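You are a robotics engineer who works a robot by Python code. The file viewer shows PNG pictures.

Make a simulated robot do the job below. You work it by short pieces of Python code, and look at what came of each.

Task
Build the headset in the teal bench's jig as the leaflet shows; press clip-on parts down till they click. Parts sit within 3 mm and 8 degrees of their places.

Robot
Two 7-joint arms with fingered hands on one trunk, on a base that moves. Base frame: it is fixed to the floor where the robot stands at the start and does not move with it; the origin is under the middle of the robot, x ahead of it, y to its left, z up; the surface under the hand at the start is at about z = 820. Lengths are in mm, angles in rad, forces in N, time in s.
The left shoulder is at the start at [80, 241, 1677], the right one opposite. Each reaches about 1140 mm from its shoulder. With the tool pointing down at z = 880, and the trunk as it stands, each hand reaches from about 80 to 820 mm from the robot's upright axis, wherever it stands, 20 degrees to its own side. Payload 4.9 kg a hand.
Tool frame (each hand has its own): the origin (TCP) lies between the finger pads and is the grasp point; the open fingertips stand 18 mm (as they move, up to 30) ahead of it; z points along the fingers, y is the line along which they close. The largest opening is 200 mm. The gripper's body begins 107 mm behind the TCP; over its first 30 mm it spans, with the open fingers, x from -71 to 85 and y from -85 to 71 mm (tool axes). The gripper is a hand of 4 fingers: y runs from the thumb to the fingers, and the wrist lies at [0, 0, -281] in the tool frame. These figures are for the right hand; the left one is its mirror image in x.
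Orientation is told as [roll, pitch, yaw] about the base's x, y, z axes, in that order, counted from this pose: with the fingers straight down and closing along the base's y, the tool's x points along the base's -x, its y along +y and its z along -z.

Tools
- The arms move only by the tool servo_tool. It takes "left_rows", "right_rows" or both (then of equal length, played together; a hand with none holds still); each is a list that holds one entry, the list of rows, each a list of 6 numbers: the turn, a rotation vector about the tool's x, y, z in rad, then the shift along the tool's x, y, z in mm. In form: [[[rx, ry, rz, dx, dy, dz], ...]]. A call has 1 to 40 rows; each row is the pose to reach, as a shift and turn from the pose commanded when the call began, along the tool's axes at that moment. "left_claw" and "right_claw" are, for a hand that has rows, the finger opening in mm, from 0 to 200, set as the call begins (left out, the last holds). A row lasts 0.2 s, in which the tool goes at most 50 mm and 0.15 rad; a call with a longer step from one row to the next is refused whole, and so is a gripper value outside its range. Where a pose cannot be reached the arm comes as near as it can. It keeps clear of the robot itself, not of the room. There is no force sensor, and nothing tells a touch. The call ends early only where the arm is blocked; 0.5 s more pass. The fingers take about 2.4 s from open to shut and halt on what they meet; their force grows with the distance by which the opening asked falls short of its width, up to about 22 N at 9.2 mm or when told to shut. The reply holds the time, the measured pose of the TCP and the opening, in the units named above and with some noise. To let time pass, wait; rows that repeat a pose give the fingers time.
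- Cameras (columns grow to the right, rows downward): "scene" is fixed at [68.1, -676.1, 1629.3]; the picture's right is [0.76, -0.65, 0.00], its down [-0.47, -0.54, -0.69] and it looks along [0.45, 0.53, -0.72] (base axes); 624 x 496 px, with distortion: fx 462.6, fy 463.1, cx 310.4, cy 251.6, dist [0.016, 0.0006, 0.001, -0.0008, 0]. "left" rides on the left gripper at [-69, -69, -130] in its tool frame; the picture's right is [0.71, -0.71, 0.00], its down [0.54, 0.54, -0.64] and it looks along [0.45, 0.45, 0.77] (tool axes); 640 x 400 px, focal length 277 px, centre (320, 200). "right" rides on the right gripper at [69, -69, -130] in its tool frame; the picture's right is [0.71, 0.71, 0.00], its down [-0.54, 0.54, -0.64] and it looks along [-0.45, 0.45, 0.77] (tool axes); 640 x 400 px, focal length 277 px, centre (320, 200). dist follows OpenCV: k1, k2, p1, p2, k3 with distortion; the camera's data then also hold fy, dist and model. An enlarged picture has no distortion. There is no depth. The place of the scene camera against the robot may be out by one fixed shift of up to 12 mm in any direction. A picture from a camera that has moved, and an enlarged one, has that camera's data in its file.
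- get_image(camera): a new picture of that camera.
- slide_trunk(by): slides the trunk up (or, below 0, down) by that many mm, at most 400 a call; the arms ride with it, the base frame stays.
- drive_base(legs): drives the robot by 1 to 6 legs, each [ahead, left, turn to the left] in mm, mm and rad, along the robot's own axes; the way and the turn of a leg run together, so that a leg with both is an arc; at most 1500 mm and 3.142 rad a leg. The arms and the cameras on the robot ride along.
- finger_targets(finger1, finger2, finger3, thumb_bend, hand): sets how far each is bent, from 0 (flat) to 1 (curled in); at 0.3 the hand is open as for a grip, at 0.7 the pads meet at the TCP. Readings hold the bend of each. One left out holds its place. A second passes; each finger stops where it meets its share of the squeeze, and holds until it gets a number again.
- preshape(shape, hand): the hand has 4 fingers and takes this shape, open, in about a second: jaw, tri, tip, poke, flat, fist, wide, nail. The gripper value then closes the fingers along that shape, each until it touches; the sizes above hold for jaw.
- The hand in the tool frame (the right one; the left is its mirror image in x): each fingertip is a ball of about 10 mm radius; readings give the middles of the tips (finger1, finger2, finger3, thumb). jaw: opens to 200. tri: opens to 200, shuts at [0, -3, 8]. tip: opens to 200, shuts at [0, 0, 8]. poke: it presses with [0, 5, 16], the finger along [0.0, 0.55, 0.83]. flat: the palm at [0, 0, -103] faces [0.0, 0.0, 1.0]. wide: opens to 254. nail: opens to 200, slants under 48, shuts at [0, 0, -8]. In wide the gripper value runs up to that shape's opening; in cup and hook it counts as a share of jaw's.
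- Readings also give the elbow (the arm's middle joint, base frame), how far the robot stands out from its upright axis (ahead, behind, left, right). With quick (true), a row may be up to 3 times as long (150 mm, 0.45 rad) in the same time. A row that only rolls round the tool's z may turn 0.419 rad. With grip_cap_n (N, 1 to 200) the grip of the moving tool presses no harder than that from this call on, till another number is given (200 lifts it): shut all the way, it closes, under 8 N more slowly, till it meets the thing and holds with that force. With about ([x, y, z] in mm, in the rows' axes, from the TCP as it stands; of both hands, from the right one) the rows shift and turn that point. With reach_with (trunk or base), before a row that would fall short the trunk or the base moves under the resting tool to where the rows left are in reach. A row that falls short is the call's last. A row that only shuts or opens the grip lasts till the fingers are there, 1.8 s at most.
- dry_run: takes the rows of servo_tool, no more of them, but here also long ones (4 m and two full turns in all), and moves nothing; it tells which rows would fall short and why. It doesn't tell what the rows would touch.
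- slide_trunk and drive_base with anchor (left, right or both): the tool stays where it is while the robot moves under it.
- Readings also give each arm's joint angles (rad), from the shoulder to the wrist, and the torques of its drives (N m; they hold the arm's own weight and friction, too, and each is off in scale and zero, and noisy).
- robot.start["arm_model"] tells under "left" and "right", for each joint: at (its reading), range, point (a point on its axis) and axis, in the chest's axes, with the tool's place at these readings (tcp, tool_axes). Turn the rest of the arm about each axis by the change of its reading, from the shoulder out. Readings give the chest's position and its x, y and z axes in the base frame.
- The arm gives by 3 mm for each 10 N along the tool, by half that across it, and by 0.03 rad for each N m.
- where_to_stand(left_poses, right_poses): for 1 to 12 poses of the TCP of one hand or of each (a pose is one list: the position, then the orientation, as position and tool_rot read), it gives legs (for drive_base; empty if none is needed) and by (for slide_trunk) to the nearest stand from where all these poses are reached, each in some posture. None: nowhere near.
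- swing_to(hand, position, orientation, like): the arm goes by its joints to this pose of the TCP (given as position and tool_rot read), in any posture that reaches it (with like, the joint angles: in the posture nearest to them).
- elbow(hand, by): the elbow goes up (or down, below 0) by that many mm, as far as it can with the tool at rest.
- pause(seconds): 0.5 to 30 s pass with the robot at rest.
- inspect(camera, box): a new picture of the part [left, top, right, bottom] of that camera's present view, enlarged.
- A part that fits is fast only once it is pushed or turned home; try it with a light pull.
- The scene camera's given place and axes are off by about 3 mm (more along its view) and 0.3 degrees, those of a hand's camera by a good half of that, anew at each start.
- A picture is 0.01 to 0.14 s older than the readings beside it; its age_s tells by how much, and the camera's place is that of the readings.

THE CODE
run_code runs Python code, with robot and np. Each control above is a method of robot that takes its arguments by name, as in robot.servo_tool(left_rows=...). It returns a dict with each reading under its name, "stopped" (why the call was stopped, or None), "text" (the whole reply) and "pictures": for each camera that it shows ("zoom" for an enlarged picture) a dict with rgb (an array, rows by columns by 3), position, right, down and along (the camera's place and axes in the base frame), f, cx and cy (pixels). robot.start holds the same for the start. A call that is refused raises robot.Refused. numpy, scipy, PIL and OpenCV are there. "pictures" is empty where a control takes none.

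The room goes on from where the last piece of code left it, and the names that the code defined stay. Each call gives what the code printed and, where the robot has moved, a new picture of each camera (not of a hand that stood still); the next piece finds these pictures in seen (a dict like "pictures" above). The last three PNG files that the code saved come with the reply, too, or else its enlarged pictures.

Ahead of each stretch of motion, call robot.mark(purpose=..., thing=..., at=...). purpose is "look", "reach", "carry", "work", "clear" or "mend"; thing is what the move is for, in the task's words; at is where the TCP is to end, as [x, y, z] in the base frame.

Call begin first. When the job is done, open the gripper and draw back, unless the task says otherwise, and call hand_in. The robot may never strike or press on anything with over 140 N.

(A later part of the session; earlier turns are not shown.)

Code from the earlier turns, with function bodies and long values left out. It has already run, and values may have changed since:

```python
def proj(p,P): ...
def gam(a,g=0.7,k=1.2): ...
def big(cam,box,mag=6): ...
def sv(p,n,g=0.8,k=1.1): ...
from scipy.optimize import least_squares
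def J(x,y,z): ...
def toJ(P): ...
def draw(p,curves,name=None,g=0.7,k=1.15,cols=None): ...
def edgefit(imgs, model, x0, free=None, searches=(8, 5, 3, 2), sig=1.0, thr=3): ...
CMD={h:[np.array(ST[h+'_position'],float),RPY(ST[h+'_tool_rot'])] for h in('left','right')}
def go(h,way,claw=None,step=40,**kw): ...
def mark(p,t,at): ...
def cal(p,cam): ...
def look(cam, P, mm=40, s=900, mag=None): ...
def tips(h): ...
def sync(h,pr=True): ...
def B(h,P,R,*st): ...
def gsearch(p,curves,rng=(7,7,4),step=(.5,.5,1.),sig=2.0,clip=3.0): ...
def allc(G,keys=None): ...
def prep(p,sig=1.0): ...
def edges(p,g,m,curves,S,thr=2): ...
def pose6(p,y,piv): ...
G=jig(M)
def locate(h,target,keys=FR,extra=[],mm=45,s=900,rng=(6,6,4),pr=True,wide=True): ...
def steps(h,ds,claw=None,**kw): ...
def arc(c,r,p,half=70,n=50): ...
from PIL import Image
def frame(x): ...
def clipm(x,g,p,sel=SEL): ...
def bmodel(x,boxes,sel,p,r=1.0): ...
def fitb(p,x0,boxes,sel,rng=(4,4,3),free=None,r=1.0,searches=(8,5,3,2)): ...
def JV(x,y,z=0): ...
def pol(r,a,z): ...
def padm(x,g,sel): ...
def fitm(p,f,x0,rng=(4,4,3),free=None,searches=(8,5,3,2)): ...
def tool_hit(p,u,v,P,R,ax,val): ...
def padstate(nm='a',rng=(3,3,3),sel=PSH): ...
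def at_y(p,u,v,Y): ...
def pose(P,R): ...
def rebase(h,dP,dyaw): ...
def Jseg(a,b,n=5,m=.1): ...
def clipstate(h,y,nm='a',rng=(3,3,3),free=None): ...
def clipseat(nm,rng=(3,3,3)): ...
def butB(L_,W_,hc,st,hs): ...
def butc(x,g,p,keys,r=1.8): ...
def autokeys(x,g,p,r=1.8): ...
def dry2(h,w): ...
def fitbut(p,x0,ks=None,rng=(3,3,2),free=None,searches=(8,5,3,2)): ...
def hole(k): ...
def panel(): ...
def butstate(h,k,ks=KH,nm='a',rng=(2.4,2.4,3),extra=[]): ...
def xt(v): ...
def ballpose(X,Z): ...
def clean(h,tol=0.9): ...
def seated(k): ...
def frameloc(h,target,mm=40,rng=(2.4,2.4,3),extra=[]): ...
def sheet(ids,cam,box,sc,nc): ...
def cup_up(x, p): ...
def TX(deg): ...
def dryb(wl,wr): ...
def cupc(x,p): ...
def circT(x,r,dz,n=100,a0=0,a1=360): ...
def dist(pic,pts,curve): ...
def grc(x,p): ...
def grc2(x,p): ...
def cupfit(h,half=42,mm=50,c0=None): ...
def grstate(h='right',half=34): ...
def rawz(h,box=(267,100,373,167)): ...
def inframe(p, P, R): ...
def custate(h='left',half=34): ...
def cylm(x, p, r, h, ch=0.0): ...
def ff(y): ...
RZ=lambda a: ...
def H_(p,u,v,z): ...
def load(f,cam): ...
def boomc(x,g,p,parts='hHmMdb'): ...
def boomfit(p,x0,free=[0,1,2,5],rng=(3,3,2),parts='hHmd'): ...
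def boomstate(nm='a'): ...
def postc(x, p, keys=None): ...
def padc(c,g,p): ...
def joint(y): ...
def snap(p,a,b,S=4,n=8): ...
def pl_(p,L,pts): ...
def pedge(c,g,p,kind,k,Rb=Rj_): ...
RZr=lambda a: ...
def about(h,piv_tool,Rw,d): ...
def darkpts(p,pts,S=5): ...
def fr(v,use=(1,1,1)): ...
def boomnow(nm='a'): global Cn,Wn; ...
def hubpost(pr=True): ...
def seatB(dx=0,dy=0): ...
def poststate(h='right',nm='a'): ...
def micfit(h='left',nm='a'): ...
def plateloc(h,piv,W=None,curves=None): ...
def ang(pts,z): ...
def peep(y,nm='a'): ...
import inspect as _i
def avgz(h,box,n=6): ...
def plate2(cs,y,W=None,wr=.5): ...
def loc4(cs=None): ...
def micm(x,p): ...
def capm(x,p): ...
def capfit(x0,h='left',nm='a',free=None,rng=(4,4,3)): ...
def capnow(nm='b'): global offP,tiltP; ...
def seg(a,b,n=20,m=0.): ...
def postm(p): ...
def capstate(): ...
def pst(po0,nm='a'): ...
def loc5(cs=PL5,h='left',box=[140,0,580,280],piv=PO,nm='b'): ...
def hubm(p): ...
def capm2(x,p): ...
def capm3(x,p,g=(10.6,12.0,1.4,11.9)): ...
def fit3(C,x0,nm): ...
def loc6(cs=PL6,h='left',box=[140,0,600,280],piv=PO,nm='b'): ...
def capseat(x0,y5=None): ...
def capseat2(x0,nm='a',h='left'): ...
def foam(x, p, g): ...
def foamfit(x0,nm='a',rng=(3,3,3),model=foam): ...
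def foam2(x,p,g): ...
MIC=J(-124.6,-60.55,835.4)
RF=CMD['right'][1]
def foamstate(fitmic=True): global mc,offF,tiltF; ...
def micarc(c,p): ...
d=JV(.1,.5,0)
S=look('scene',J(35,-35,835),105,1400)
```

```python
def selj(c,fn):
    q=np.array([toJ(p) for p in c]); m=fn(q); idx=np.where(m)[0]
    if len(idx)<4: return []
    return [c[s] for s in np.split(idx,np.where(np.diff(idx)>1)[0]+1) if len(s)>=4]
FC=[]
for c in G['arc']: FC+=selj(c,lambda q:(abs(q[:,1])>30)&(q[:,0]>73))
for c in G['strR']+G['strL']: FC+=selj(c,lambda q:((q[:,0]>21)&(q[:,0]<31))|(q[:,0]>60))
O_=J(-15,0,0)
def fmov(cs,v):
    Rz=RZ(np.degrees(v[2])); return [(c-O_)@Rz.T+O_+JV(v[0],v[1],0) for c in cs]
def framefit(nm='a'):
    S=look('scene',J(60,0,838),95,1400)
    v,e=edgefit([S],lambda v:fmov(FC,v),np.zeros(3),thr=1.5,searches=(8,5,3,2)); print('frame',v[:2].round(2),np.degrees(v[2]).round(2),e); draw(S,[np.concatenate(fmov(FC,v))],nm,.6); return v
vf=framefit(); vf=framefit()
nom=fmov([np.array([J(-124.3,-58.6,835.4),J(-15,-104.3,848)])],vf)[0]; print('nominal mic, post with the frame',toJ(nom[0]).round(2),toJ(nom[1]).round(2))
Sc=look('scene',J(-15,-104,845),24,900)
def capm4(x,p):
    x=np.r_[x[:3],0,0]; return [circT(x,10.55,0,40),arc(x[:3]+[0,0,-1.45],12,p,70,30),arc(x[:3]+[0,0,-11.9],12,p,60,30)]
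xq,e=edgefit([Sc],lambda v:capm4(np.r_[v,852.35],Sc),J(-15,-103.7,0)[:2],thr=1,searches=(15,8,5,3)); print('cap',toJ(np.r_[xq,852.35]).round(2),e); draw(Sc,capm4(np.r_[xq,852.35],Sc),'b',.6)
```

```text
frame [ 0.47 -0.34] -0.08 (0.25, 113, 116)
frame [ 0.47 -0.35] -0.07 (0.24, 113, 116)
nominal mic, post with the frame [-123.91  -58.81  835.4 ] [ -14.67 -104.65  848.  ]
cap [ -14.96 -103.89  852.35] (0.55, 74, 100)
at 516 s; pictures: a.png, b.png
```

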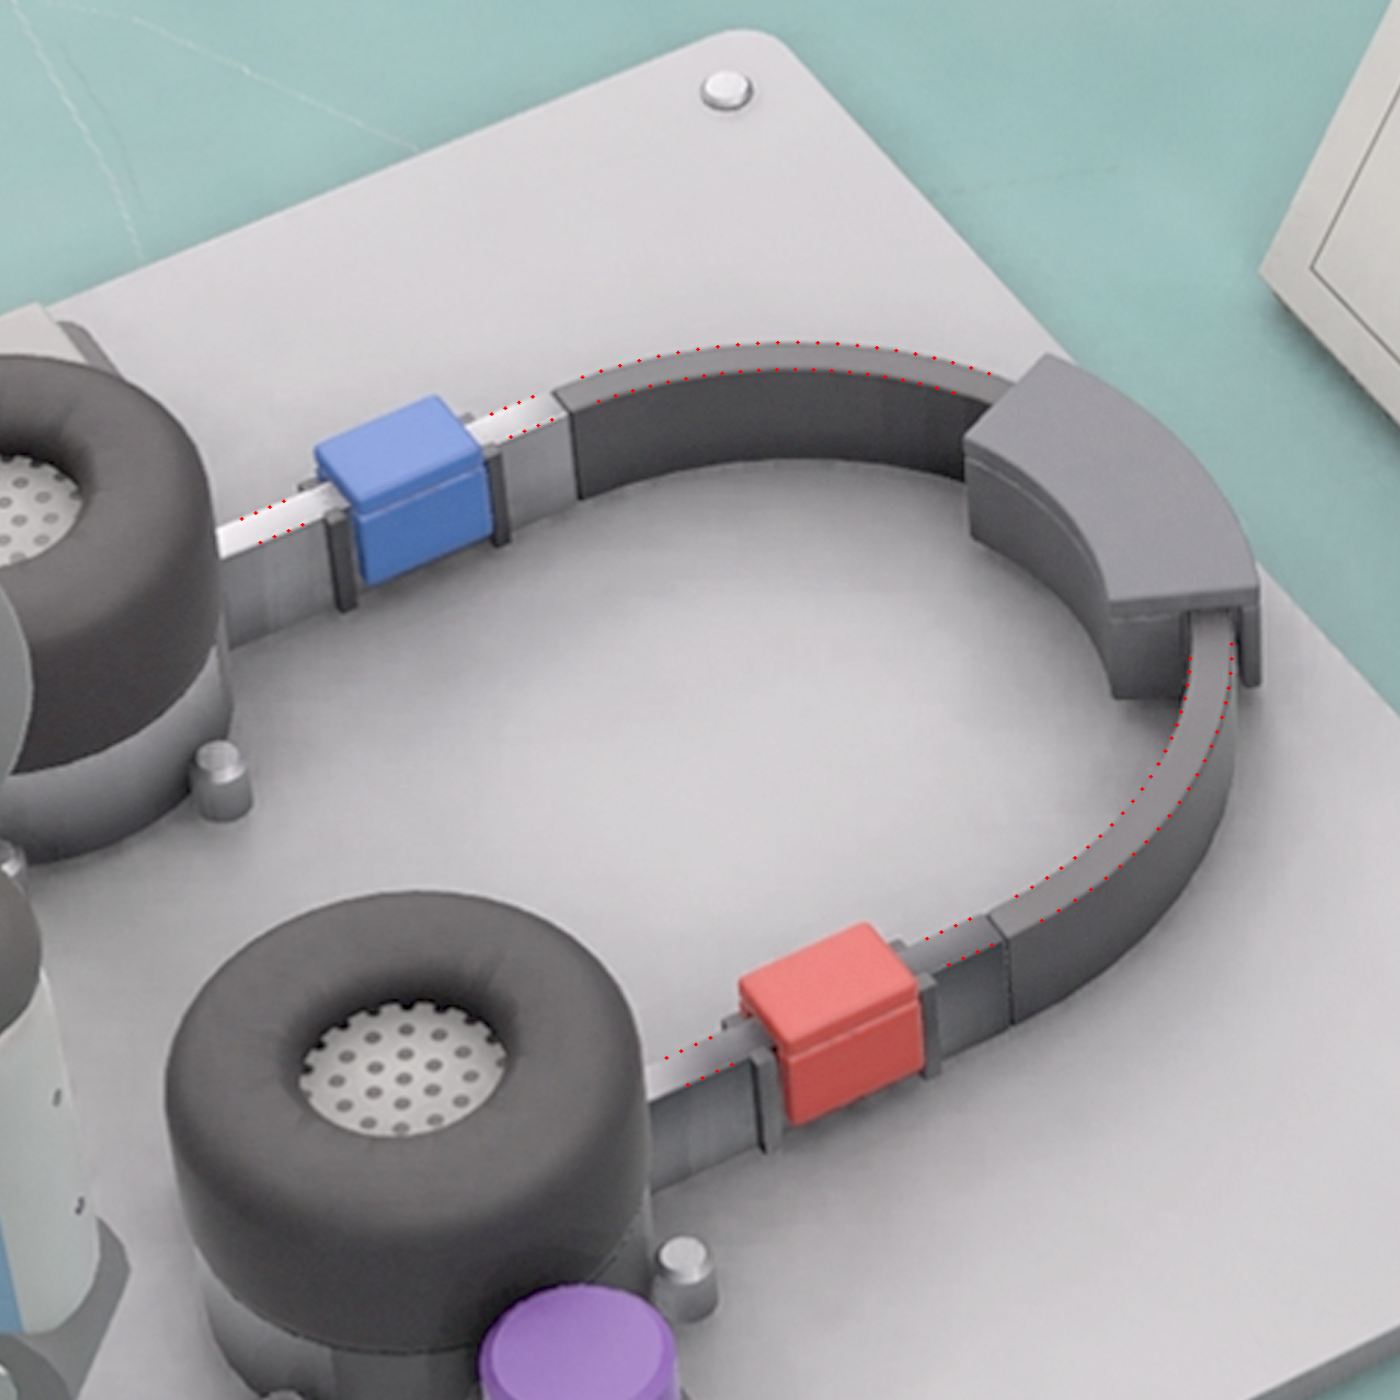

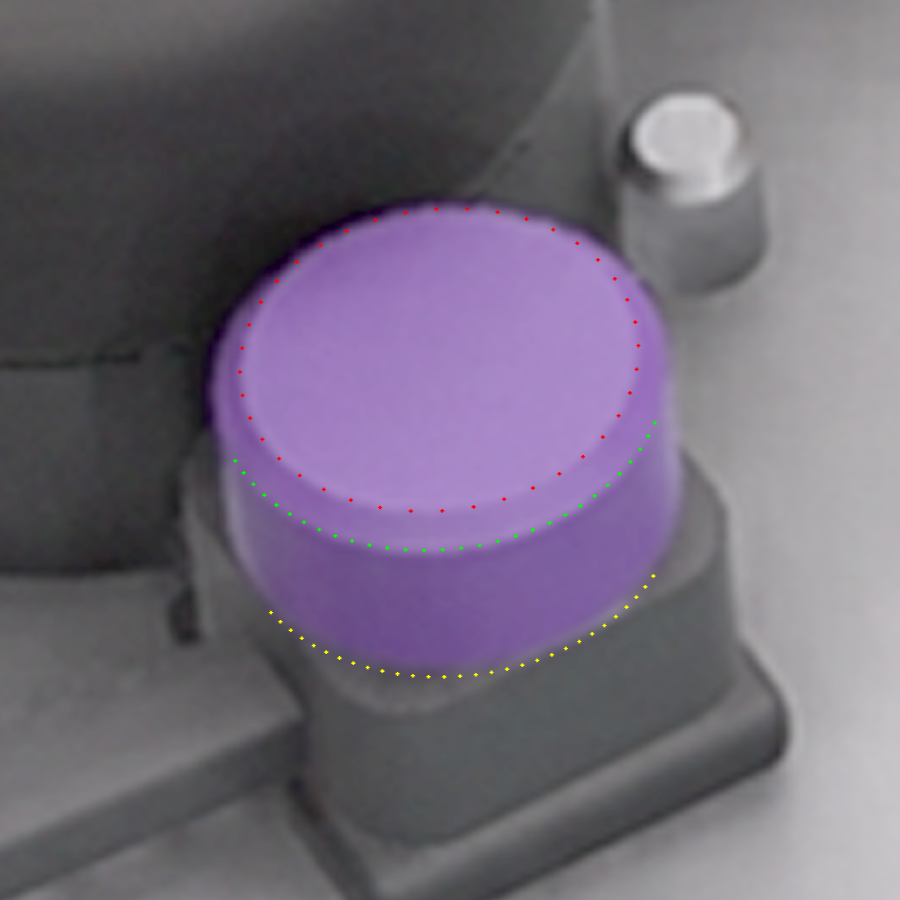

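```python
Sb0=look('scene',J(-60,-95,835),45,900)
mark('work','pink foam',MIC+[0,0,23])
steps('right',[[0,0,4],[0,0,7.5],JV(0,.4,9.5),JV(0,.8,11)])
def loc7(cs,h,box,piv,nm='b'):
    P,R=sync(h,False); W=cal(big(h,box,4),h); pts=np.concatenate(cs); pre=prep(W,1.0); res=[]
    d,s=gsearch(W,cs,(5,5,4),sig=1.5); d2,s=gsearch(W,cs,(3,3,2),sig=1.5)
    for y in [np.r_[-d,0,0,0],np.r_[-d2,0,0,0]]:
        for S in(8,6,4,3,2):
            ok,e,n=edges(pose6(W,y,piv),*pre,cs,S)
            r=least_squares(lambda y:np.r_[((proj(pose6(W,y,piv),pts[ok])-e[ok])*n[ok]).sum(1),y[3:]/np.array([.003,.003,.01])*1.0],y,loss='cauchy',f_scale=S/3,x_scale=[1,1,1,.005,.005,.005]); y=r.x
        sc=(abs(r.fun[:-3])<.5).sum()-20*np.linalg.norm(np.degrees(y[3:])); res.append((sc,y)); print('  ',round(sc,1),y[:3].round(2),np.degrees(y[3:]).round(2),ok.sum())
    y=max(res,key=lambda a:a[0])[1]; draw(pose6(W,y,piv),cs,nm,.7); return y
loc6=loc7
PLR=[seg(J(-145,-120,824.3),J(-145,120,824.3),60),seg(J(-133,135,824.3),J(-80,135,824.3),24),seg(J(-70,-135,824.3),J(-30,-135,824.3),20)]
bot=foamstate(False); tips('right')
Sb1=look('scene',J(-60,-95,835),45,900)
Image.fromarray(gam(np.hstack([Sb0['rgb'],Sb1['rgb']]),.6,1.1)).save('d.png')
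```

```text
right t 517.1 pos [319.  -48.4 857.8] rot [  0.06   0.17 -53.17] err [-0.  -0.7  0.2] [ 0.17  0.06 -0.17] w 23.7 stop None
   70.4 [-0.74 -1.39  0.2 ] [ 0.01 -0.04 -0.06] 74
   70.4 [-0.74 -1.39  0.2 ] [ 0.01 -0.04 -0.06] 74
foam [-123.68  -58.1   860.82] [-0.2  0.5] (0.28, 87, 96) in tool [-1.39 -0.16 -3.45] P-cmd [ 0.28 -0.35 -0.19]
foam bottom [-124.4   -59.68  838.02] - mic [-0.12  0.89  2.62] true-cmd [-0.47 -1.75  0.  ]
right w 23.7 [[16.0, -0.2, 6.1], [0.1, 18.0, 6.8], [-17.6, -0.2, 5.7], [0.4, -19.2, 6.1]] [0.68, 0.68, 0.68, 0.65]
at 517 s; pictures: scene, a.png, c.png, d.png
```

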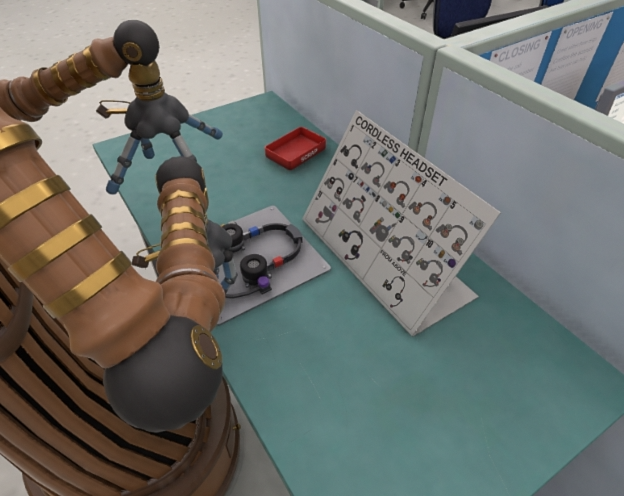

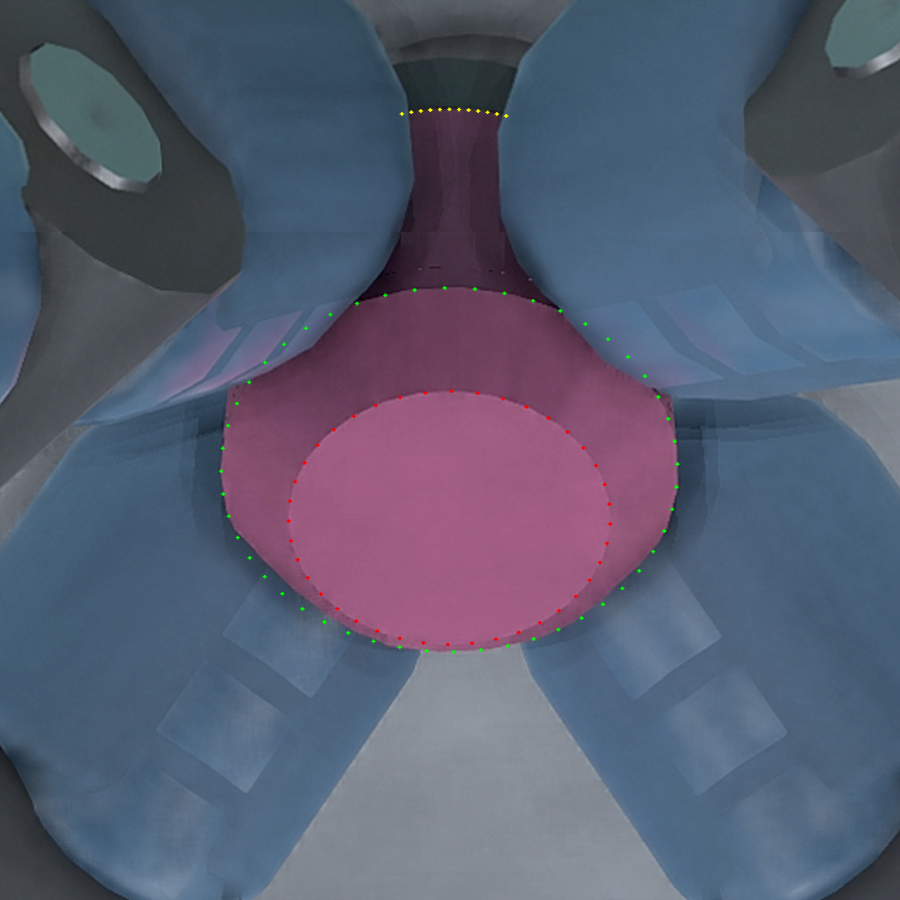

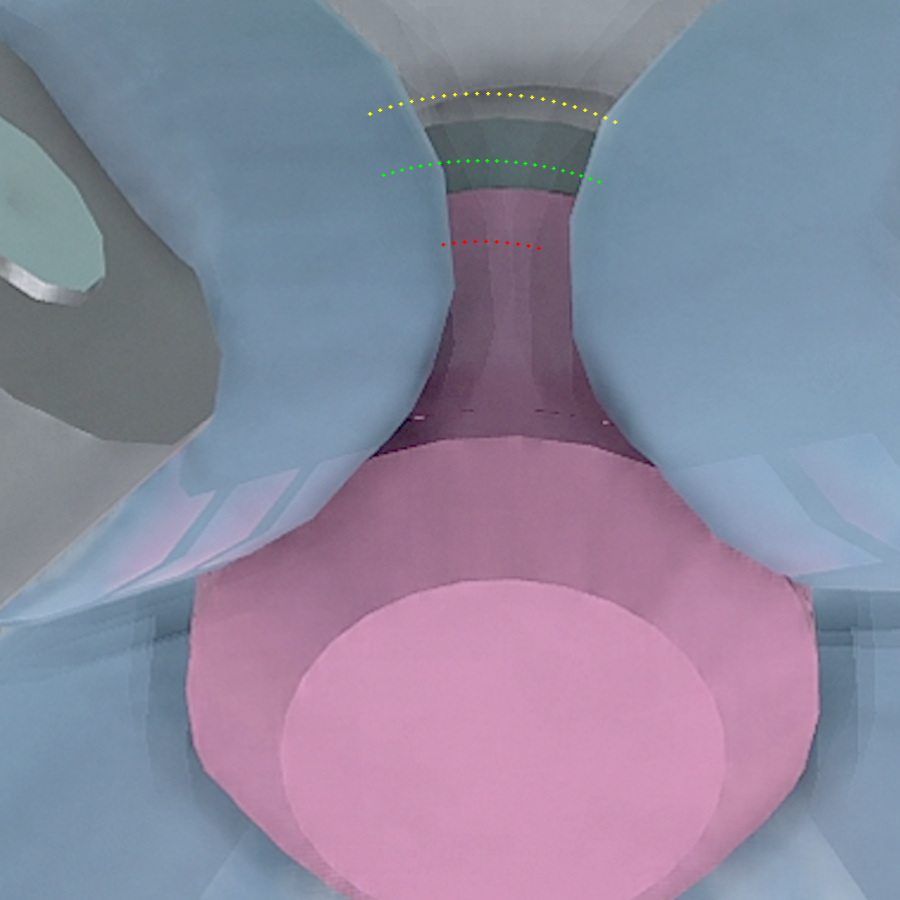

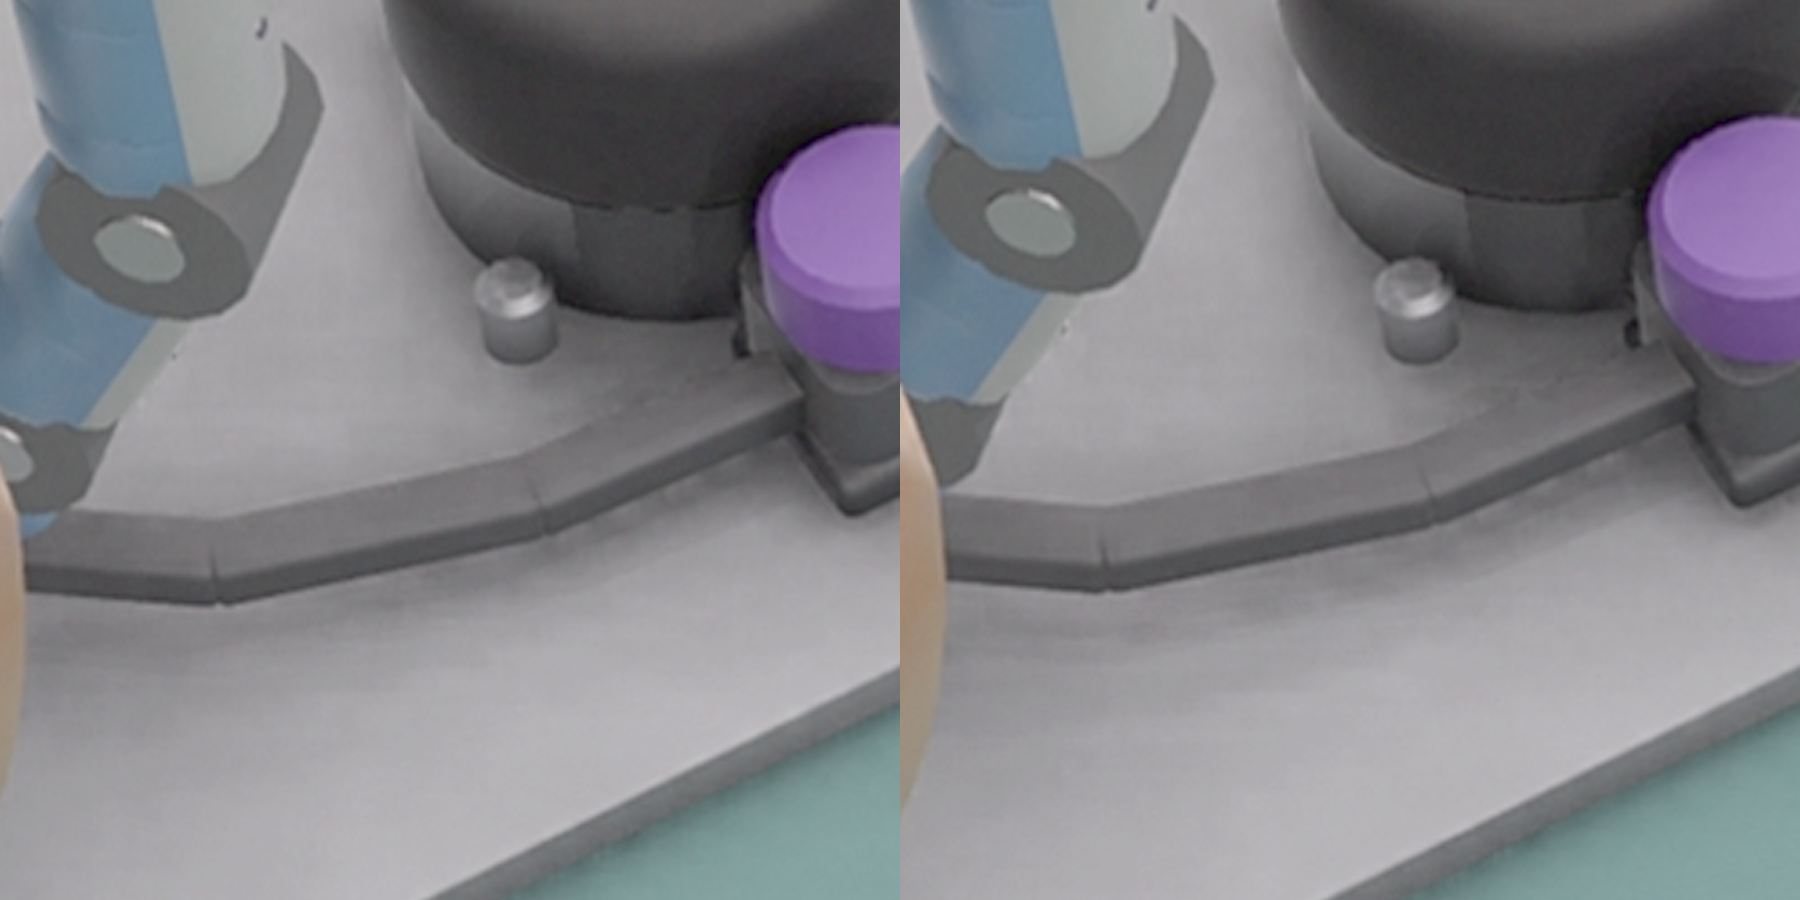

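```python
steps('right',[[0,0,-2],[0,0,-3.8]])
bot=foamstate(False); vf=framefit('d')
nom=fmov([np.array([J(-124.3,-58.6,835.4),J(-15,-104.3,848)])],vf)[0]; print('nominal mic, post with the frame',toJ(nom[0]).round(2),toJ(nom[1]).round(2))
Sc=look('scene',J(-15,-104,845),24,900)
xq,e=edgefit([Sc],lambda v:capm4(np.r_[v,852.35],Sc),J(-15,-103.7,0)[:2],thr=1,searches=(15,8,5,3)); print('cap',toJ(np.r_[xq,852.35]).round(2),e)
import os; os.remove('a.png')
```

```text
right t 517.7 pos [319.2 -47.  857.2] rot [  0.06   0.17 -53.17] err [0.2 0.7 3.4] [ 0.17  0.06 -0.17] w 23.7 stop None
   -0.0 [ 102.47  179.96 -161.55] [ 0. -0.  0.] 0
   -0.0 [ 102.47  179.96 -161.55] [ 0. -0.  0.] 0
foam [-123.56  -59.44  860.06] [0.2 0.2] (0.24, 85, 95) in tool [-1.38 -0.31 -3.64] P-cmd [ 0.33 -1.6   2.67]
foam bottom [-47.41 133.16 675.52] - mic [  76.87  193.73 -159.88] true-cmd [ 102.81  178.36 -158.87]
frame [0.46 0.17] -0.32 (0.25, 109, 116)
nominal mic, post with the frame [-124.16  -57.82  835.4 ] [ -15.12 -104.13  848.  ]
cap [ -15.3  -103.42  852.35] (0.59, 79, 99)
at 518 s; pictures: scene, c.png, d.png
```

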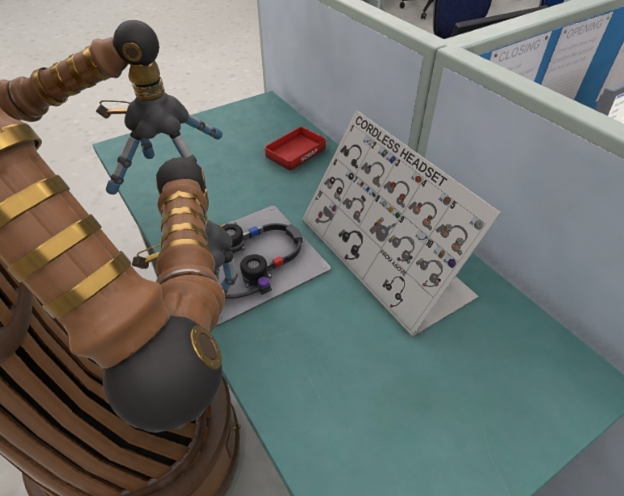

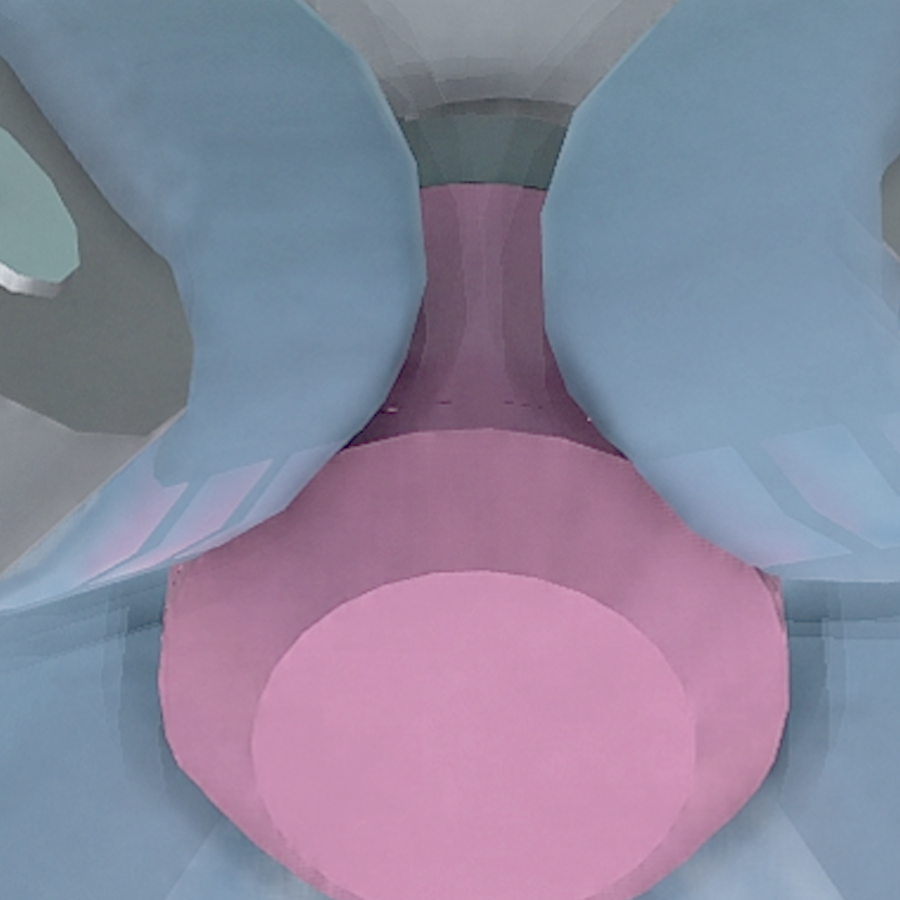

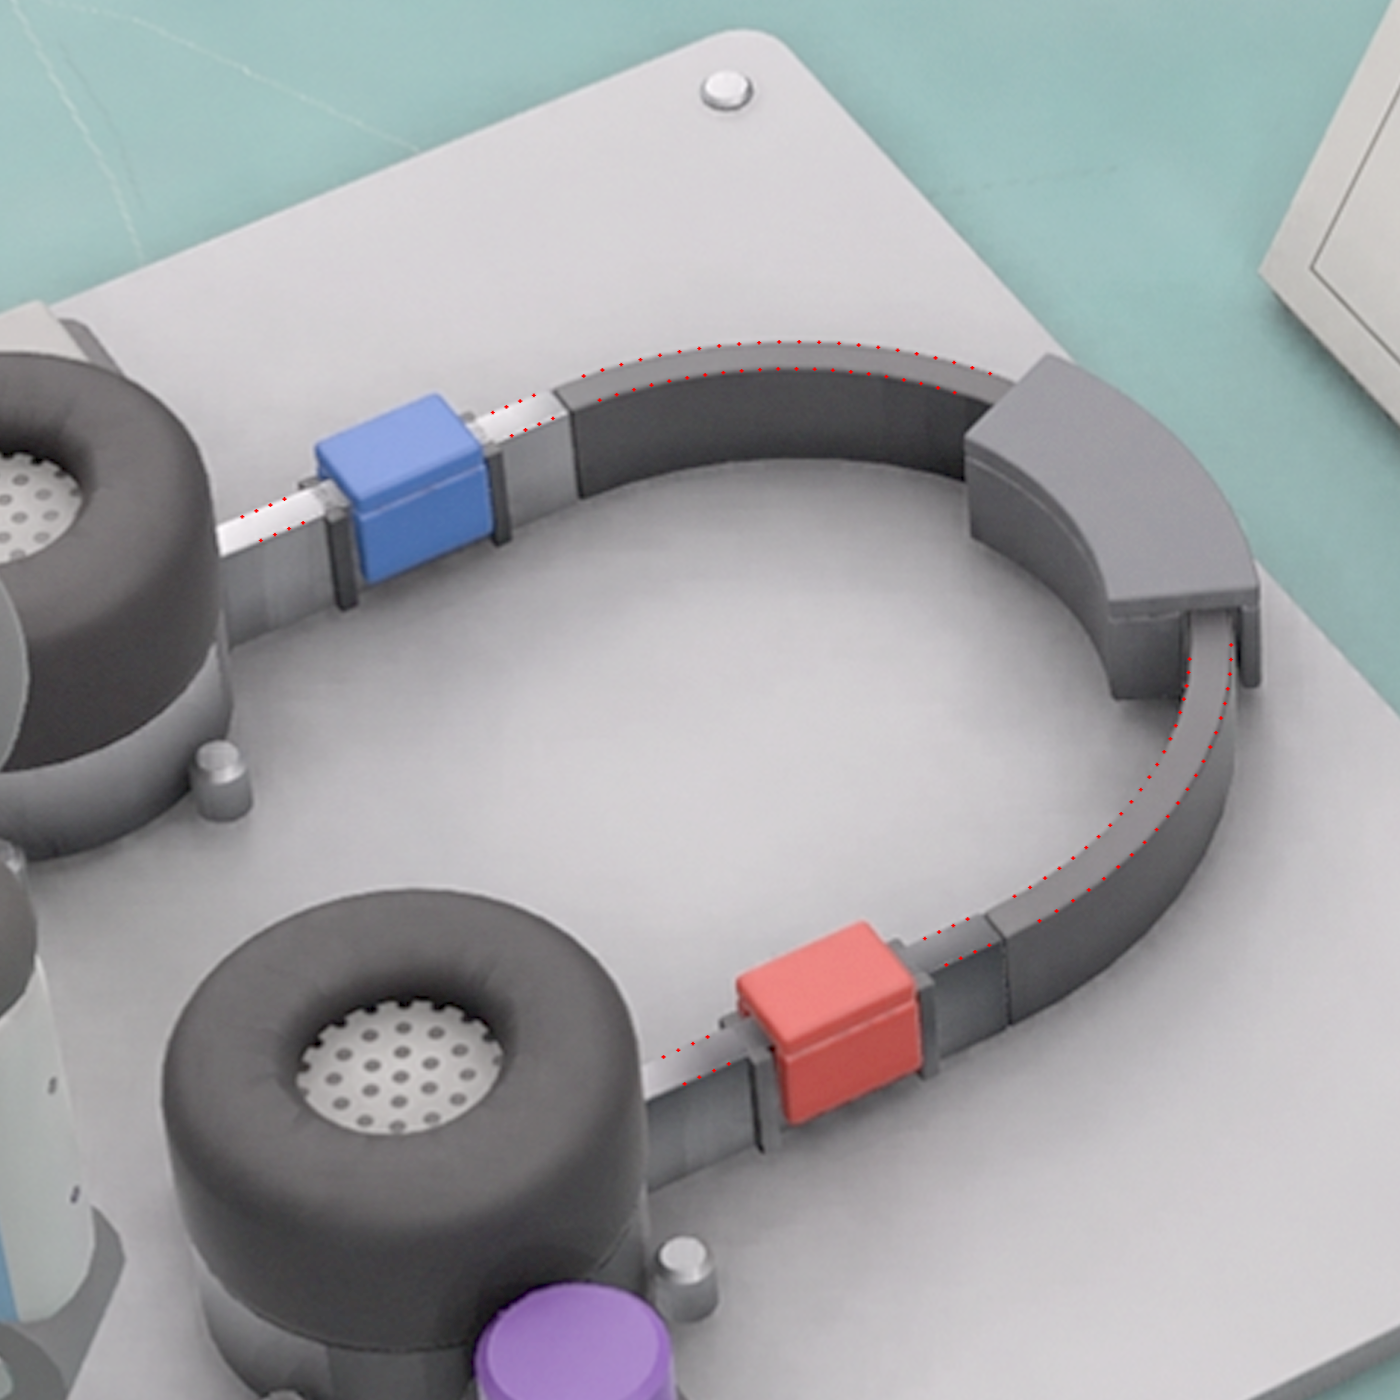

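```python
mark('clear','pink foam',MIC+[0,0,125])
steps('right',[[0,0,0]],claw=56,grip_cap_n=200)
p0=CMD['right'][0]
go('right',[(p0+[0,0,30],RF,15),(p0+JV(0,-5,60),RF,30)])
go('right',[B('right',J(-95,-40,985),RF,20)],claw=180)
A=cal(big('right',[170,30,490,300],5),'right'); sv(A,'a',.6)
```

```text
right t 519.4 pos [319.2 -46.7 856.8] rot [  0.06   0.06 -53.11] err [0.2 1.  3. ] [ 0.08 -0.01 -0.11] w 59.0 stop None
right t 520.7 pos [317.5 -51.3 915.9] rot [  0.     0.29 -53.11] err [-0.8  1.3  2.1] [ 0.23  0.17 -0.11] w 56.0 stop None
right t 522.2 pos [351.8 -34.2 987.5] rot [ -0.06   0.29 -53.11] err [0.4 1.4 2. ] [ 0.19  0.22 -0.11] w 168.9 stop None
at 522 s; pictures: scene, right, a.png
```

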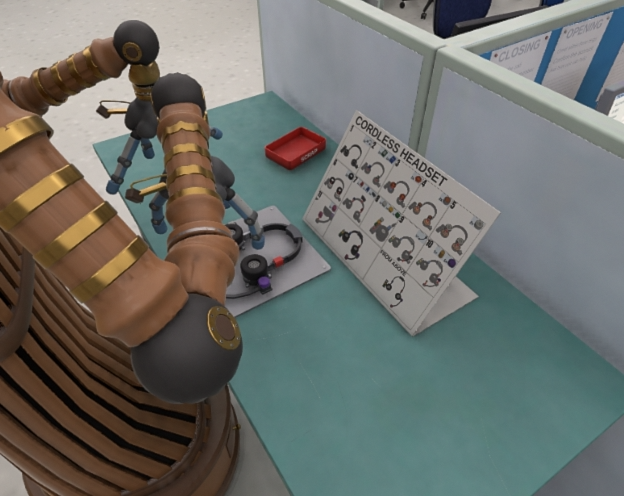

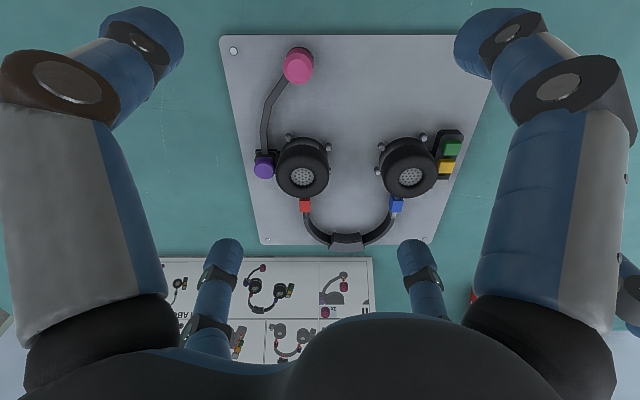

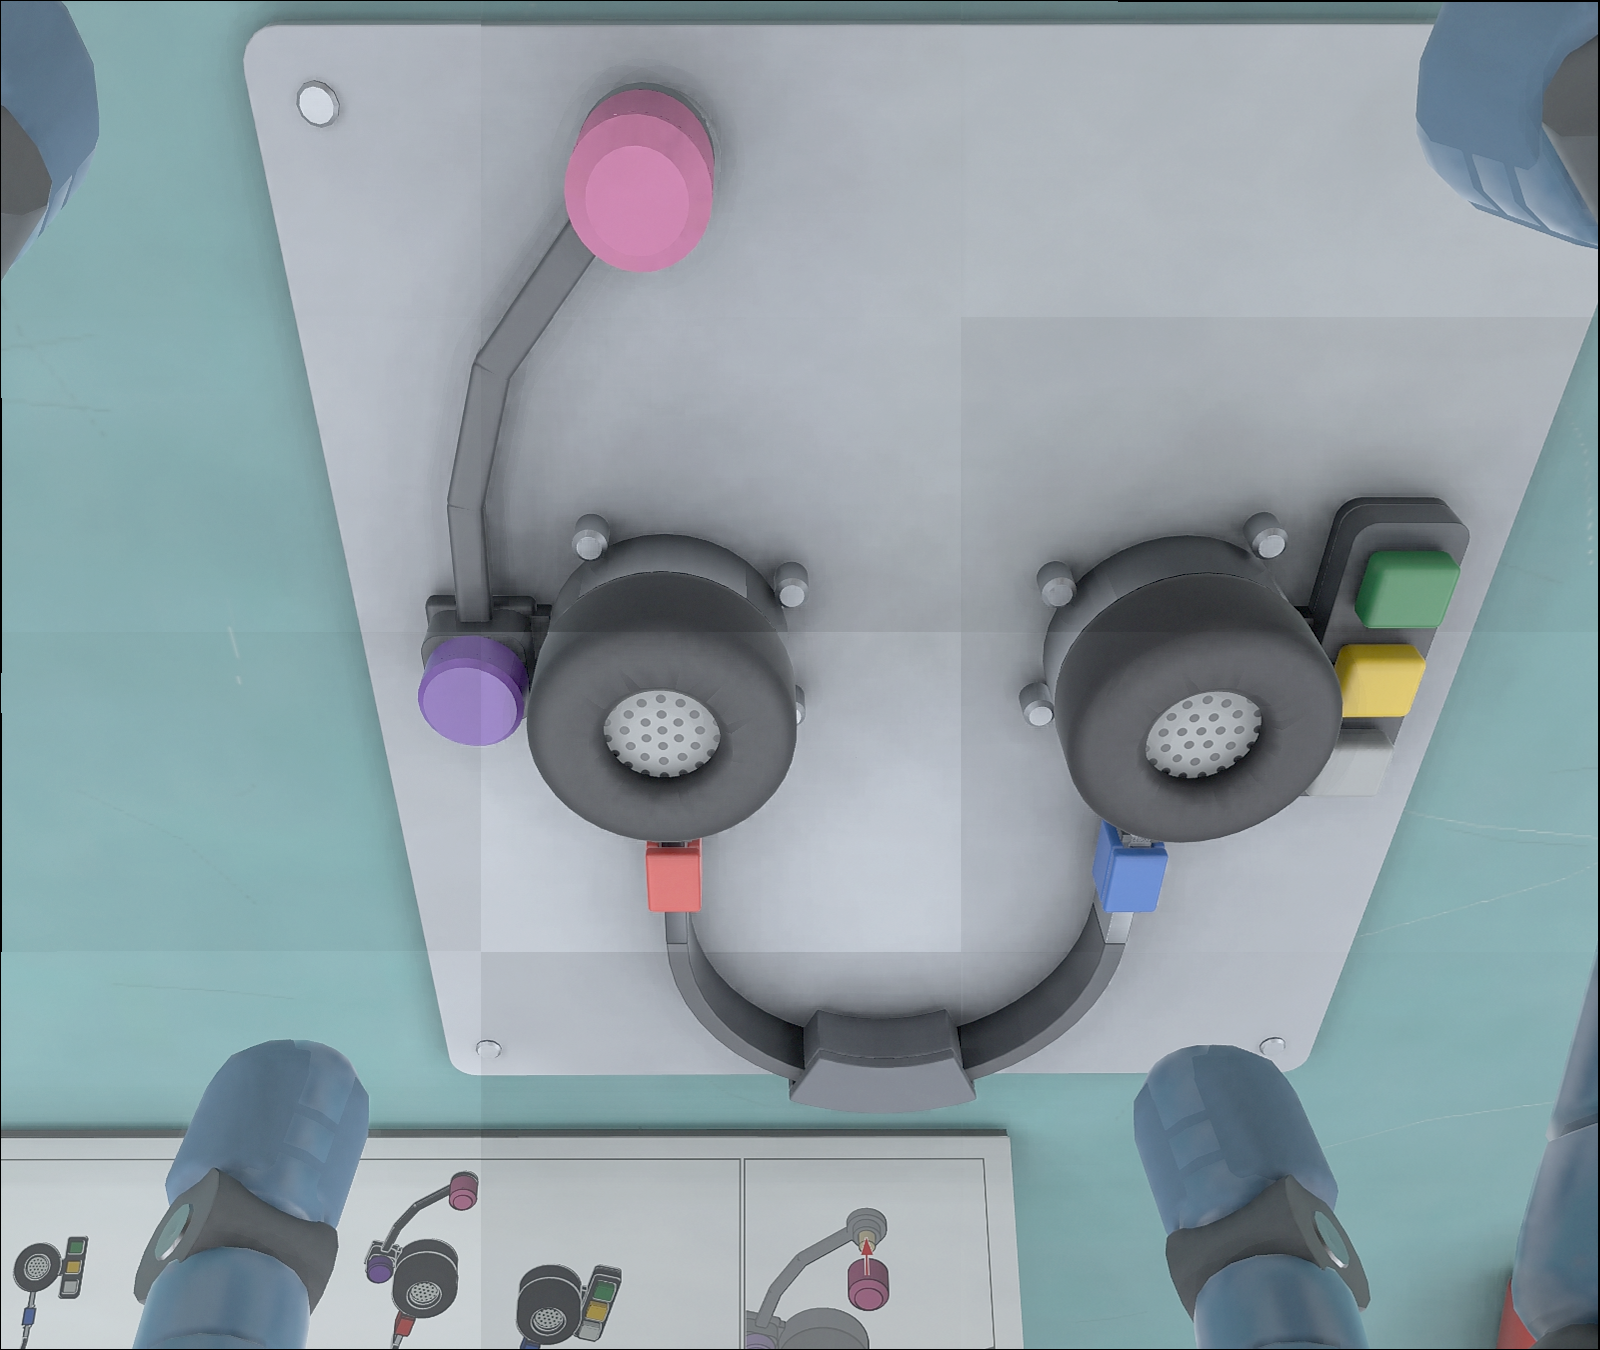

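```python
wr=[B('right',J(-110,-430,975),RF)]
dry2('right',wr)
mark('clear','headset',J(-110,-430,975))
Ar=cal(big('right',[400,110,480,210],6),'right')
go('right',wr)
S=look('scene',J(-5,0,840),150,1500); sv(S,'a',.6)
ims=[gam(look('scene',p,m,600)['rgb'],.55,1.1) for p,m in [(J(-124,-59,843),26),(J(-15,-104,842),24),(J(-40,106,838),22),(J(-15,-60,850),40),(J(-15,60,850),40),(J(130,0,838),34)]]
Image.fromarray(np.vstack([np.hstack(ims[:3]),np.hstack(ims[3:])])).save('b.png')
sv(look('left',J(-15,106,838),48,1200),'c',.6)
```

```text
every row is in reach
right fingertips at the last pose, as now bent (base frame): [[223.0, -340.0, 969.0], [361.0, -359.0, 969.0], [342.0, -498.0, 968.0], [202.0, -479.0, 969.0]]
right t 525.5 pos [ 281.8 -418.1  975.6] rot [ -0.23   0.11 -53.11] err [-0.1  1.6  0.1] [-0.05  0.25 -0.11] w 178.7 stop None
at 526 s; pictures: scene, right, a.png, b.png, c.png
```

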